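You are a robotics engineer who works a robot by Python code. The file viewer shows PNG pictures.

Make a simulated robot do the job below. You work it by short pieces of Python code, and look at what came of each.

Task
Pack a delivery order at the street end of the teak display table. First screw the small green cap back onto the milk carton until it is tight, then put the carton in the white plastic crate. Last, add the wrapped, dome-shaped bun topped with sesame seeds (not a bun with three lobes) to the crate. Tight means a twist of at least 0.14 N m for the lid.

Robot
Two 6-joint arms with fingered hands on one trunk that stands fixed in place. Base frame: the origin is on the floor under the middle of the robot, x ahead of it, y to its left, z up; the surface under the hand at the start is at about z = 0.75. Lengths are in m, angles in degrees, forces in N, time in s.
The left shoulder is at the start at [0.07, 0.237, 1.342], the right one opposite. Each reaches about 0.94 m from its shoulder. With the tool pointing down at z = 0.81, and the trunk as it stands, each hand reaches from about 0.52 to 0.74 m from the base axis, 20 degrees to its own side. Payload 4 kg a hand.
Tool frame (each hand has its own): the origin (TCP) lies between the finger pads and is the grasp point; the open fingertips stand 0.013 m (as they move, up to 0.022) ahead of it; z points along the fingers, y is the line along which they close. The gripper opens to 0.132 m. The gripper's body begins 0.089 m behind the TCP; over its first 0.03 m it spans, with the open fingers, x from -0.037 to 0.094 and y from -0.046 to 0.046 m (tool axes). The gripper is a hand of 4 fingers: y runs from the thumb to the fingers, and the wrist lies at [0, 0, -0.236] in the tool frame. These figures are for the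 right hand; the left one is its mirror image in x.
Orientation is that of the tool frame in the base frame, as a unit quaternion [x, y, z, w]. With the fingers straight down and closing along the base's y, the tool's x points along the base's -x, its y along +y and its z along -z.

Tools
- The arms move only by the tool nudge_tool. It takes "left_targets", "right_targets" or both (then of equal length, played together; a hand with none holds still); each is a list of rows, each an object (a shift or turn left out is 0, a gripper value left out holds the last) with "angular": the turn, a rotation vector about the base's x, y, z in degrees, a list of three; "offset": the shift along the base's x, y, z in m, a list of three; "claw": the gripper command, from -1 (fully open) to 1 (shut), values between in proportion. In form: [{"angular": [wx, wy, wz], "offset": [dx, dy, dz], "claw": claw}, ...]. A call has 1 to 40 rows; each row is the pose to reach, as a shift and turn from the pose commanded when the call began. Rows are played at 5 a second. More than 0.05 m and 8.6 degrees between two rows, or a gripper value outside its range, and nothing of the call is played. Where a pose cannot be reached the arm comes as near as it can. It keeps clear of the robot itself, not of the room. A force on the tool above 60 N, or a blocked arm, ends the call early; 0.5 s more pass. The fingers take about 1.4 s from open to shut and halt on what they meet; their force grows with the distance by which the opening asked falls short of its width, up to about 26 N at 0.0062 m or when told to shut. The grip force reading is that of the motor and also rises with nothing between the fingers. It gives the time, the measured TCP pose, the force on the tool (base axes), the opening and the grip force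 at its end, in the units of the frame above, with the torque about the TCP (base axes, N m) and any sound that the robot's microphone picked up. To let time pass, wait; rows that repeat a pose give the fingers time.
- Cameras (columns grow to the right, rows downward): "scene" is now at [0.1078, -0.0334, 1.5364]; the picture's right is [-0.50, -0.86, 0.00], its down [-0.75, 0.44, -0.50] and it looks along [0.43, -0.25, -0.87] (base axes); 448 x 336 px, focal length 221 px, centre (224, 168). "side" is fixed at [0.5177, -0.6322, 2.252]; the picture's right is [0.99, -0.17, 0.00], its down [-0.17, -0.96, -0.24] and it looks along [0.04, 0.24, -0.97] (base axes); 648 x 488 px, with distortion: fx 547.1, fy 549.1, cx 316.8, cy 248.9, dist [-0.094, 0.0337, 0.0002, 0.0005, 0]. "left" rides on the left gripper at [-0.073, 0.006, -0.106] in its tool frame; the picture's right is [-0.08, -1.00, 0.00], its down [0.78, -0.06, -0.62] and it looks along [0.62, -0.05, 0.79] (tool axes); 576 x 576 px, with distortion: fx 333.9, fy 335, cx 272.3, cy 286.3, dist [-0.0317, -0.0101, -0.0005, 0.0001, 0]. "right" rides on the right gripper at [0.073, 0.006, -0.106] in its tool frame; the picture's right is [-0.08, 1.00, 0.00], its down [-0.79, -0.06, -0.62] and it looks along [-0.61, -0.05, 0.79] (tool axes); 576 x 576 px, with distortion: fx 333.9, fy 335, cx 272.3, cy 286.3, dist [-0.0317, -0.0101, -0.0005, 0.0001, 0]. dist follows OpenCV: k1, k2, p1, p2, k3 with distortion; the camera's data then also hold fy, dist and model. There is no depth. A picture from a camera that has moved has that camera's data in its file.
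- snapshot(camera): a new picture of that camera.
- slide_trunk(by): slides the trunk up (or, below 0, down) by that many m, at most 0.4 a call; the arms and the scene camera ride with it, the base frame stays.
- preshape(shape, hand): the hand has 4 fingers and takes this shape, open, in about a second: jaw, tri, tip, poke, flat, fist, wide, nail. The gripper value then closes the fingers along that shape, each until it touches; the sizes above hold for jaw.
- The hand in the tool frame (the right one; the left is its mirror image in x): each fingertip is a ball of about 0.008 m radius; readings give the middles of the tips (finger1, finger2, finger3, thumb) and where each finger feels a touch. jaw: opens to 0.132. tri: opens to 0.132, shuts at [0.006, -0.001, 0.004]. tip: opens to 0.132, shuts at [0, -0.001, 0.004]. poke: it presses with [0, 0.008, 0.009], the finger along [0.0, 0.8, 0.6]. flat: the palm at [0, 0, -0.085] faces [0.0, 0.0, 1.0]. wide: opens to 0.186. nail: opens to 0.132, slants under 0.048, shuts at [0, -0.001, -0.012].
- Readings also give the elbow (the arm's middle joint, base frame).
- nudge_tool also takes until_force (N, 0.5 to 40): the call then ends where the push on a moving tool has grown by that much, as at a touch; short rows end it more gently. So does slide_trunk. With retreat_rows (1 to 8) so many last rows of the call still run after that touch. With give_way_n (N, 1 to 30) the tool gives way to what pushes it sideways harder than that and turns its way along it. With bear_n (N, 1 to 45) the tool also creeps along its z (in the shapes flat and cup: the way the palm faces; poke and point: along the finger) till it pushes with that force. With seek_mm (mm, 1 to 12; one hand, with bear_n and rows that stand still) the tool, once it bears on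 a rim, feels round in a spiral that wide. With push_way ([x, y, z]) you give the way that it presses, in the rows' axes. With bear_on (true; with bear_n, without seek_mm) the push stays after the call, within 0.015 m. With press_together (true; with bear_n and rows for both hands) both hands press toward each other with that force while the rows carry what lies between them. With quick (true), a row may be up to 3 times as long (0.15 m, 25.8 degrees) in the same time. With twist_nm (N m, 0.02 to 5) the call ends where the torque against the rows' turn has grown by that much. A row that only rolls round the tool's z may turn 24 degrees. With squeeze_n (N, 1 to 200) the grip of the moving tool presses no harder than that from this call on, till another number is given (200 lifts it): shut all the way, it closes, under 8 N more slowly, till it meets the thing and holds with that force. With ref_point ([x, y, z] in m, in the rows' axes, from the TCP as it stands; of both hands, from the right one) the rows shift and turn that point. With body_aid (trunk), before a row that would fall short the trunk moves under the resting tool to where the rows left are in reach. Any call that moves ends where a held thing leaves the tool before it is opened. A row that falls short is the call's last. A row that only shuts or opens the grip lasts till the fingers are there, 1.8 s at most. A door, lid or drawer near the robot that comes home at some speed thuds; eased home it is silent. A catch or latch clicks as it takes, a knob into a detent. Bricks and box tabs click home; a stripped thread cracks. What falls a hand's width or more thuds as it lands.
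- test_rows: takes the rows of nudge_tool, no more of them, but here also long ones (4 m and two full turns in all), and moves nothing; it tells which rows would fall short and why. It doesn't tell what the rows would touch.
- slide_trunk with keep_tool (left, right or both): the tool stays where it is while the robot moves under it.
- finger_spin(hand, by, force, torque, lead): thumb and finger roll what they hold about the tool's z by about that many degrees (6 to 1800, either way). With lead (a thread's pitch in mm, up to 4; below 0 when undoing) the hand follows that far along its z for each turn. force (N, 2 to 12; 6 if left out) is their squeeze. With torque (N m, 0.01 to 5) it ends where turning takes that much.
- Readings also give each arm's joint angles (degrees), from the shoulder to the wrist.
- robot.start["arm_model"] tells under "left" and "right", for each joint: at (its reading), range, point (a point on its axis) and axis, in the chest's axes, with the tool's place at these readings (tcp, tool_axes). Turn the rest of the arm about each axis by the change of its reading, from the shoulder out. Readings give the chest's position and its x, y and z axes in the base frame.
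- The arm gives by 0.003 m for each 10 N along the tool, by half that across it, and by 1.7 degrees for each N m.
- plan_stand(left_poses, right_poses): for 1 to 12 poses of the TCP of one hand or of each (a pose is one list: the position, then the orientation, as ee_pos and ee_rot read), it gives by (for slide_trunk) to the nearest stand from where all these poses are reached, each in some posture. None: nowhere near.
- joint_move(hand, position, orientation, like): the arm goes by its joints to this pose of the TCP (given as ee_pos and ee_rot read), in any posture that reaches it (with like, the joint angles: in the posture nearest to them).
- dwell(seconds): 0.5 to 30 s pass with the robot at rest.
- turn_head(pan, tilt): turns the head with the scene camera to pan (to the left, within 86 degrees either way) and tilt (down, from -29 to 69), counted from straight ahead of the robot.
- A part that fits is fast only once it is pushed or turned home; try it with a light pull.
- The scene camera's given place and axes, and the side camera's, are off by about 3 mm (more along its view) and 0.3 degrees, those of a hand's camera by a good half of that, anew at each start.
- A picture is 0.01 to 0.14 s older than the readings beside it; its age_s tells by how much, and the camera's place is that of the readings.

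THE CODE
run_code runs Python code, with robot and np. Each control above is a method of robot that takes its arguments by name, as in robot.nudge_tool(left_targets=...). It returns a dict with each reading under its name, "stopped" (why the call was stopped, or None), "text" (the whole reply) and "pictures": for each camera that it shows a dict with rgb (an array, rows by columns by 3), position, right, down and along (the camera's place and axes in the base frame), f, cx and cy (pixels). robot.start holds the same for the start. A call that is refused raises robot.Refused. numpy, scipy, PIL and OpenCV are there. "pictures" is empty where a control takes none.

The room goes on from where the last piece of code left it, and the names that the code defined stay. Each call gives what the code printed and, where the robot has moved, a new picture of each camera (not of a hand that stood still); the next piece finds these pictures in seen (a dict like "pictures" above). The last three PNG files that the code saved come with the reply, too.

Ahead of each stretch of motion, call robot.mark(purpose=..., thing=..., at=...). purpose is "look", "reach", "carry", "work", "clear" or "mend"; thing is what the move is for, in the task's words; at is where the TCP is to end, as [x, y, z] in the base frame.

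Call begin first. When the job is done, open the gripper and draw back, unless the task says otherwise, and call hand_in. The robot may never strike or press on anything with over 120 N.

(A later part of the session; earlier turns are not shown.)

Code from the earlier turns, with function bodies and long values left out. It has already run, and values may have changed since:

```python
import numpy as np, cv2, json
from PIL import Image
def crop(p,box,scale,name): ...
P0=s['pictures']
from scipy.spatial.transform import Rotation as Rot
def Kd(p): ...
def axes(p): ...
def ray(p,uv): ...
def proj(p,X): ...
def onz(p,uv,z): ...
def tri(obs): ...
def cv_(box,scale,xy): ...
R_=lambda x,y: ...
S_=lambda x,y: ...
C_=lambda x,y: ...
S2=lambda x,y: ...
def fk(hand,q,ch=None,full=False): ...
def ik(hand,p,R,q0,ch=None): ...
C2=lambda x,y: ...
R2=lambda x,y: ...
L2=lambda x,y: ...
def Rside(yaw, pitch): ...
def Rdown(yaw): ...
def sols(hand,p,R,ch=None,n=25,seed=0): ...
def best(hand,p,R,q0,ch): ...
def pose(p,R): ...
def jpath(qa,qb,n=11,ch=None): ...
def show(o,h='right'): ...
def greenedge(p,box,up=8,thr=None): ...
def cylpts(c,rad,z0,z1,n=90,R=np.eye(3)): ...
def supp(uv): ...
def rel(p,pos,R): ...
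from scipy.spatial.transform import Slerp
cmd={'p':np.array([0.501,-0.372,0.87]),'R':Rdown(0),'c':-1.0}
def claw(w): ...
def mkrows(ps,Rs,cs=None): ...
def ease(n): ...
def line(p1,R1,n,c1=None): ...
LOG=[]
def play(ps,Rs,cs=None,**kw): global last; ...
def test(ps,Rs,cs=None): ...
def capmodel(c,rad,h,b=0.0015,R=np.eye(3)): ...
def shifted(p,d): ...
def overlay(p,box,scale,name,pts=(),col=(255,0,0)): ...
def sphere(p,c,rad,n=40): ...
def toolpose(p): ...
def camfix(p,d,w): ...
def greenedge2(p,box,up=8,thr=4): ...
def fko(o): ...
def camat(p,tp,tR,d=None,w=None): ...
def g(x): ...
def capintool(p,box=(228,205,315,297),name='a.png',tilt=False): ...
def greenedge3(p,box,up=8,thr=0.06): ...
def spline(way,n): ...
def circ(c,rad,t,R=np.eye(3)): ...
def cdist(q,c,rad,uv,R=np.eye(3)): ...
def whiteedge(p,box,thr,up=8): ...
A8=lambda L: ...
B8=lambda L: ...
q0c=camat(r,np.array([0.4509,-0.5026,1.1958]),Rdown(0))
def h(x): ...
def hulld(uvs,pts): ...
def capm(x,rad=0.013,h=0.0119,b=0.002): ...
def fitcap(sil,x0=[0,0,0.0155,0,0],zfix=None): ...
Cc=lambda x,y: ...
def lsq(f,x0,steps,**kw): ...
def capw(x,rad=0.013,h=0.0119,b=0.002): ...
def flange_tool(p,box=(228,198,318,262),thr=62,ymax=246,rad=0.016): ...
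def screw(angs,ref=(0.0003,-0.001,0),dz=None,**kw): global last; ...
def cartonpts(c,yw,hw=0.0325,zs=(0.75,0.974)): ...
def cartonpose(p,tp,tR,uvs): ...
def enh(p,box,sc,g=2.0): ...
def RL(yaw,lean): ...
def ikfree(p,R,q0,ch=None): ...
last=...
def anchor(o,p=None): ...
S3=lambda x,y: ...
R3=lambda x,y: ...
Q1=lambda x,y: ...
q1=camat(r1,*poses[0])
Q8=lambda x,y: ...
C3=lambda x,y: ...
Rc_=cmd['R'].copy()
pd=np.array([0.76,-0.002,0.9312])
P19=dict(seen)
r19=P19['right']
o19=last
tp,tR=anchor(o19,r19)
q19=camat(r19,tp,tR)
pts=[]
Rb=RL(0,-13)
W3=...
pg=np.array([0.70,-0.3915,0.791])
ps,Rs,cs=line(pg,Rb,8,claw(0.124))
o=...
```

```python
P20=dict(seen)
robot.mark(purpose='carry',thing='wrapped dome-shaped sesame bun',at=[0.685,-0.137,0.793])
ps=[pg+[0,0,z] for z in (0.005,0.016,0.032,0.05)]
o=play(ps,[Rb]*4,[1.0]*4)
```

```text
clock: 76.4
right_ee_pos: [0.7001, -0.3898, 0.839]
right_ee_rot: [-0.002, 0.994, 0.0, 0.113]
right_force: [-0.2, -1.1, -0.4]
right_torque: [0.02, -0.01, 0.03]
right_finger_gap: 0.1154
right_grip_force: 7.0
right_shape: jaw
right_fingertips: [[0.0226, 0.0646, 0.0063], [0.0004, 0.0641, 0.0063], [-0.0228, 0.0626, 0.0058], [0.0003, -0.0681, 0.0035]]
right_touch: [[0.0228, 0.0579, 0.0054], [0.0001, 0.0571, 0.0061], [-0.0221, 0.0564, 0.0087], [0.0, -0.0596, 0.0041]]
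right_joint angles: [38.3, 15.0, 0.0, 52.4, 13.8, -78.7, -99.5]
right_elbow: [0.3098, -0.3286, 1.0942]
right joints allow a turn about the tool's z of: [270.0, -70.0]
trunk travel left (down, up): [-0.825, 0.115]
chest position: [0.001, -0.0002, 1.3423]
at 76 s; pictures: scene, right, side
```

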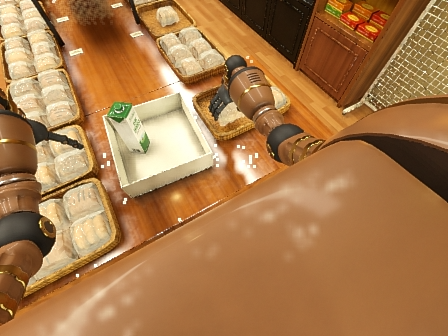

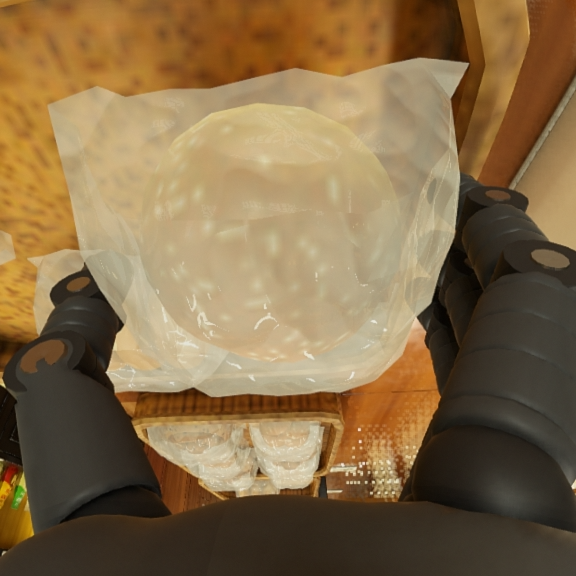

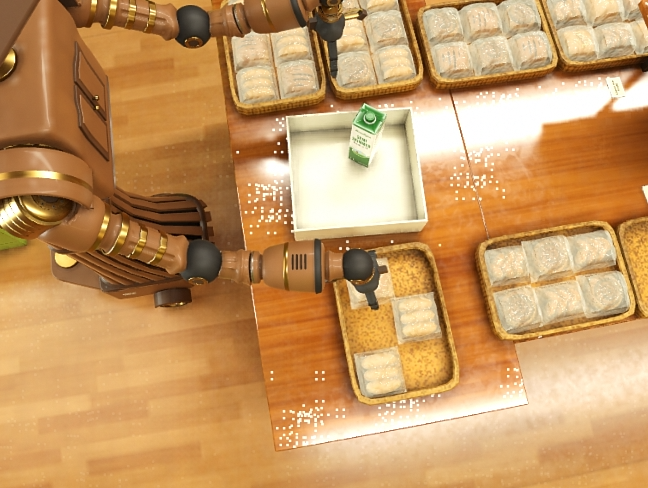

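```python
ps,t=spline([[0.699,-0.375,0.885],[0.695,-0.31,0.918],[0.689,-0.21,0.922],[0.685,-0.148,0.895],[0.685,-0.137,0.85],[0.685,-0.137,0.812]],16)
ps=[np.array([p[0],min(p[1],-0.135),p[2]]) for p in ps]
Rs=[RL(-5*min(1,a*1.4),-13) for a in t];print(np.array(ps))
tr=robot.test_rows(right_targets=mkrows(ps+[np.array([0.685,-0.137,0.782])],Rs+[Rs[-1]]))['text'];print(tr)
if tr.startswith('every row'):
    robot.mark(purpose='carry',thing='wrapped dome-shaped sesame bun',at=[0.685,-0.137,0.79])
    o=play(ps,Rs,[1.0]*16)
    if o['stopped'] is None:
        zs=[0.807,0.802,0.798,0.795,0.793,0.791,0.789,0.787,0.785,0.783]
        o=play([np.array([0.685,-0.137,z]) for z in zs],[Rs[-1]]*len(zs),[1.0]*len(zs),until_force=2.5)
```

```text
[[ 0.6999 -0.3891  0.8511]
 [ 0.6996 -0.3846  0.8661]
 [ 0.6991 -0.3761  0.8834]
 [ 0.698  -0.3597  0.8991]
 [ 0.6965 -0.3351  0.911 ]
 [ 0.6947 -0.3056  0.919 ]
 [ 0.693  -0.2754  0.9237]
 [ 0.6912 -0.2448  0.9249]
 [ 0.6892 -0.213   0.9224]
 [ 0.687  -0.1808  0.9159]
 [ 0.6854 -0.155   0.9026]
 [ 0.6848 -0.1415  0.8814]
 [ 0.6849 -0.1374  0.8573]
 [ 0.685  -0.1367  0.8369]
 [ 0.685  -0.1368  0.8217]
 [ 0.685  -0.137   0.812 ]]
every row is in reach
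right fingertips at the last pose, as now bent (base frame): [[0.669, -0.072, 0.769], [0.692, -0.073, 0.774], [0.714, -0.076, 0.779], [0.68, -0.205, 0.776]]
clock: 80.2
right_ee_pos: [0.6854, -0.1382, 0.8093]
right_ee_rot: [0.04, 0.993, -0.006, 0.112]
right_force: [0.2, -0.1, 0.1]
right_torque: [-0.02, 0.01, -0.01]
right_finger_gap: 0.114
right_grip_force: 6.8
right_shape: jaw
right_fingertips: [[0.0226, 0.0646, 0.0063], [-0.0004, 0.063, 0.0062], [-0.0228, 0.0647, 0.0058], [0.0003, -0.0681, 0.0035]]
right_touch: [[0.0225, 0.0561, 0.0059], [0.0, 0.0575, 0.0063], [-0.0225, 0.0567, 0.0076], [-0.0001, -0.0594, 0.0025]]
right_joint angles: [34.0, -10.5, 0.0, 56.2, -11.1, -78.0, -79.3]
right_elbow: [0.2939, -0.172, 1.069]
right joints allow a turn about the tool's z of: [250.0, -90.0]
trunk travel left (down, up): [-0.825, 0.115]
chest position: [0.0009, -0.0001, 1.3424]
!!! stopped, cmd not updated
clock: 82.4
right_ee_pos: [0.6857, -0.1371, 0.7891]
right_ee_rot: [0.044, 0.993, -0.005, 0.112]
right_force: [-0.5, -0.9, -0.7]
right_torque: [0.04, 0.02, -0.05]
right_finger_gap: 0.1142
right_grip_force: 7.3
right_shape: jaw
right_fingertips: [[0.0226, 0.0646, 0.0063], [0.0004, 0.064, 0.0057], [-0.0228, 0.0647, 0.0058], [0.0003, -0.0681, 0.0035]]
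right_touch: [[0.023, 0.057, 0.0056], [0.0005, 0.0564, 0.0063], [-0.0221, 0.0571, 0.008], [-0.0004, -0.0602, 0.0031]]
right_joint angles: [34.5, -10.2, 0.0, 52.1, -11.0, -74.3, -78.2]
right_elbow: [0.2958, -0.1709, 1.0672]
right joints allow a turn about the tool's z of: [250.0, -90.0]
trunk travel left (down, up): [-0.825, 0.115]
chest position: [0.0009, -0.0002, 1.3423]
stopped in row 8 (right hand): the force on the tool changed by as much as was asked; the commanded pose now lies on the row's line, as far along as the tool got
at 82 s; pictures: scene, right, side
```

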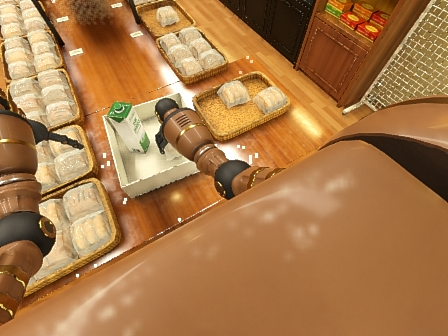

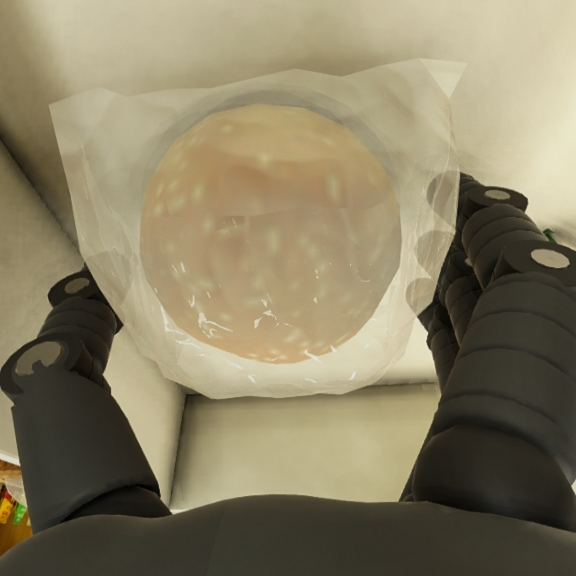

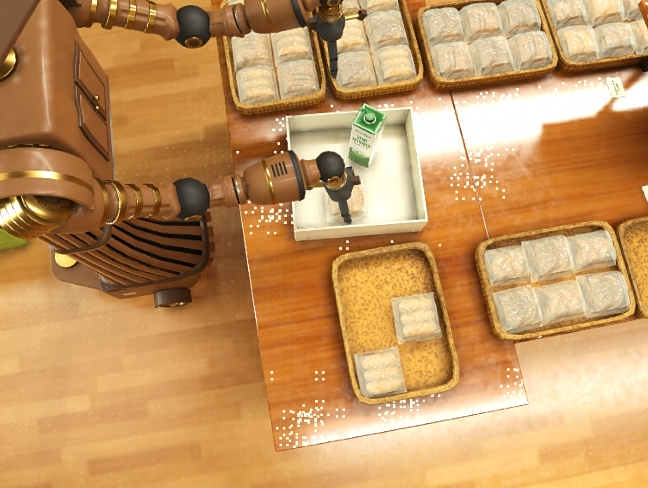

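```python
cmd['p']=np.array([0.685,-0.137,0.79]);cmd['R']=RL(-5,-13);cmd['c']=1.0
pl=cmd['p'].copy()
ps,t=spline([[0.685,-0.137,0.83],[0.683,-0.141,0.875],[0.675,-0.19,0.925],[0.66,-0.31,0.955]],10)
ps=[np.array([p[0],min(p[1],-0.137),p[2]]) for p in ps]
ps=[pl]+ps;Rs=[cmd['R']]*len(ps);print(np.array(ps))
tr=robot.test_rows(right_targets=mkrows(ps,Rs))['text'];print(tr)
if tr.startswith('every row'):
    robot.mark(purpose='clear',thing='wrapped dome-shaped sesame bun',at=[0.66,-0.31,0.955])
    o=play(ps,Rs,[claw(0.131)]*len(ps))
```

```text
[[ 0.685  -0.137   0.79  ]
 [ 0.6851 -0.1371  0.8038]
 [ 0.685  -0.137   0.8272]
 [ 0.6841 -0.1375  0.8581]
 [ 0.6814 -0.1487  0.8902]
 [ 0.677  -0.1762  0.9165]
 [ 0.6722 -0.2102  0.9345]
 [ 0.668  -0.2436  0.9448]
 [ 0.6643 -0.2732  0.9504]
 [ 0.6616 -0.2962  0.9534]
 [ 0.66   -0.31    0.955 ]]
every row is in reach
right fingertips at the last pose, as now bent (base frame): [[0.644, -0.245, 0.943], [0.667, -0.246, 0.948], [0.689, -0.248, 0.954], [0.655, -0.378, 0.951]]
clock: 86.0
right_ee_pos: [0.6596, -0.3098, 0.9545]
right_ee_rot: [0.044, 0.993, -0.006, 0.112]
right_force: [0.6, 0.0, 0.0]
right_torque: [0.01, 0.01, -0.02]
right_finger_gap: 0.1302
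right_grip_force: 0.0
right_shape: jaw
right_fingertips: [[0.0227, 0.0731, 0.0057], [0.0009, 0.0745, 0.0048], [-0.0237, 0.0726, 0.005], [0.0, -0.0743, 0.0028]]
right_joint angles: [32.6, 9.0, 0.0, 83.7, 7.5, -103.5, -86.3]
right_elbow: [0.2894, -0.2902, 1.0622]
right joints allow a turn about the tool's z of: [250.0, -80.0]
trunk travel left (down, up): [-0.825, 0.115]
chest position: [0.001, -0.0001, 1.3424]
at 86 s; pictures: scene, right, side
```

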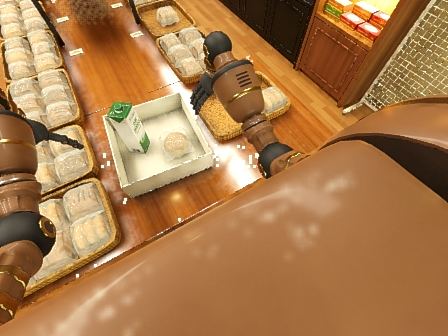

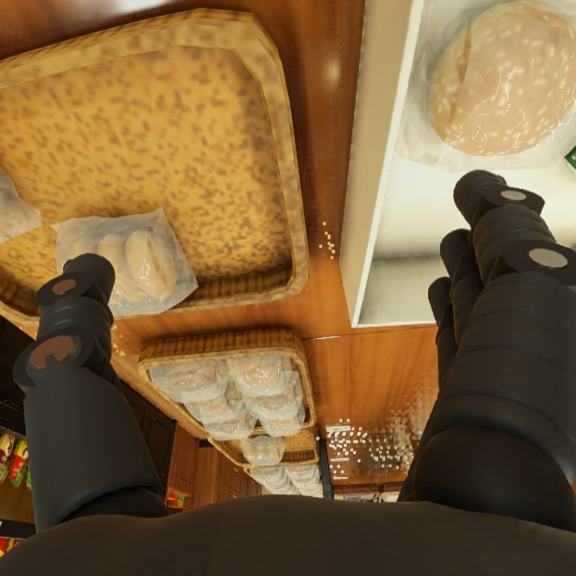

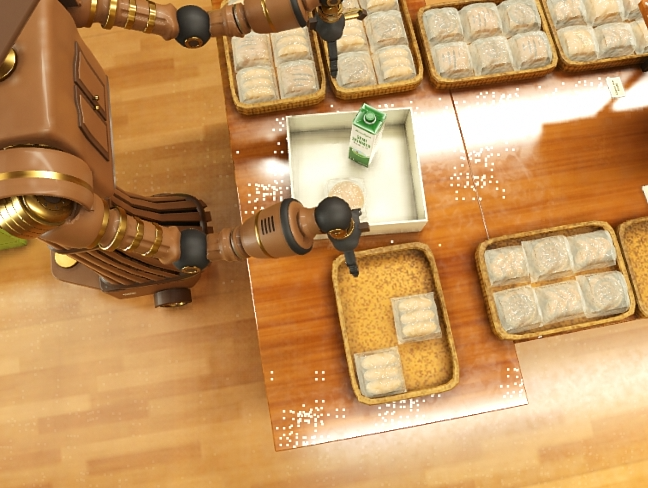

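```python
a=Image.fromarray(P0['side']['rgb']).crop((220,20,520,440)).resize((600,840),Image.LANCZOS)
b=Image.fromarray(seen['side']['rgb']).crop((220,20,520,440)).resize((600,840),Image.LANCZOS)
Image.fromarray(np.hstack([np.array(a),np.array(b)])).save('a.png')
crop(seen['scene'],(90,80,240,210),6,'b.png')
print([l for o in LOG for l in o['text'].split('\n') if any(w in l.lower() for w in ('sound','thud','crack','click','heard'))])
```

```text
[]
at 86 s; pictures: a.png, b.png
```

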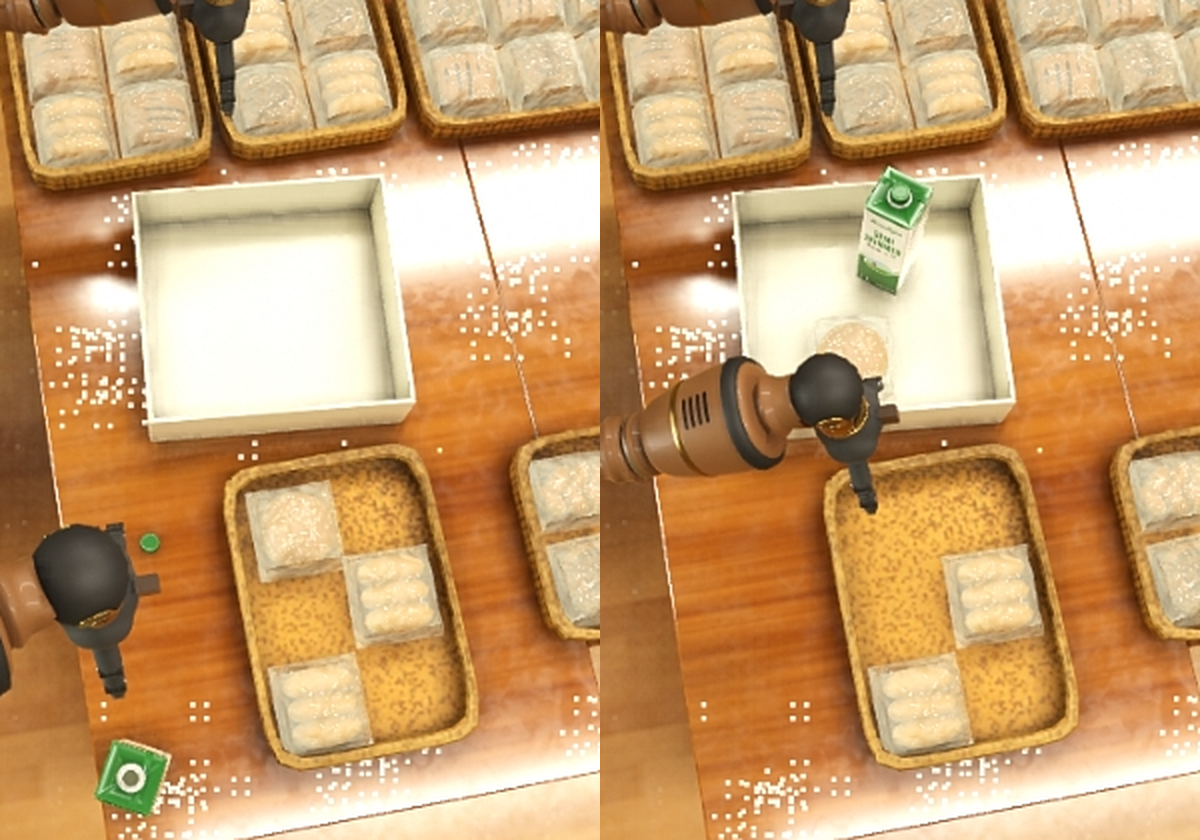

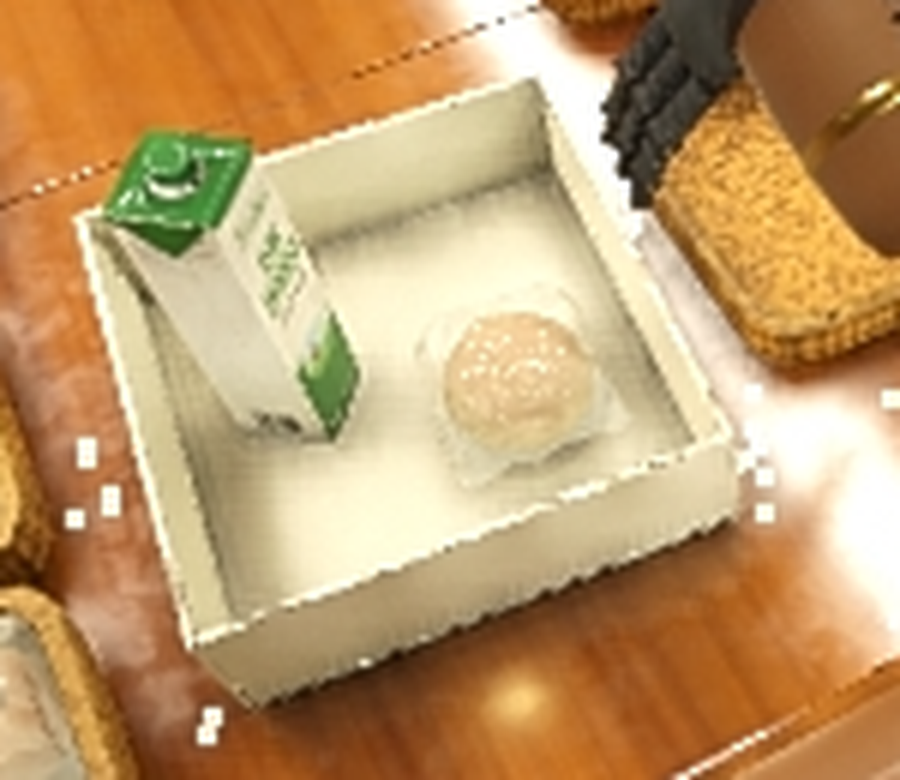

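Request:
hand_in()

```text
Handed in.
```

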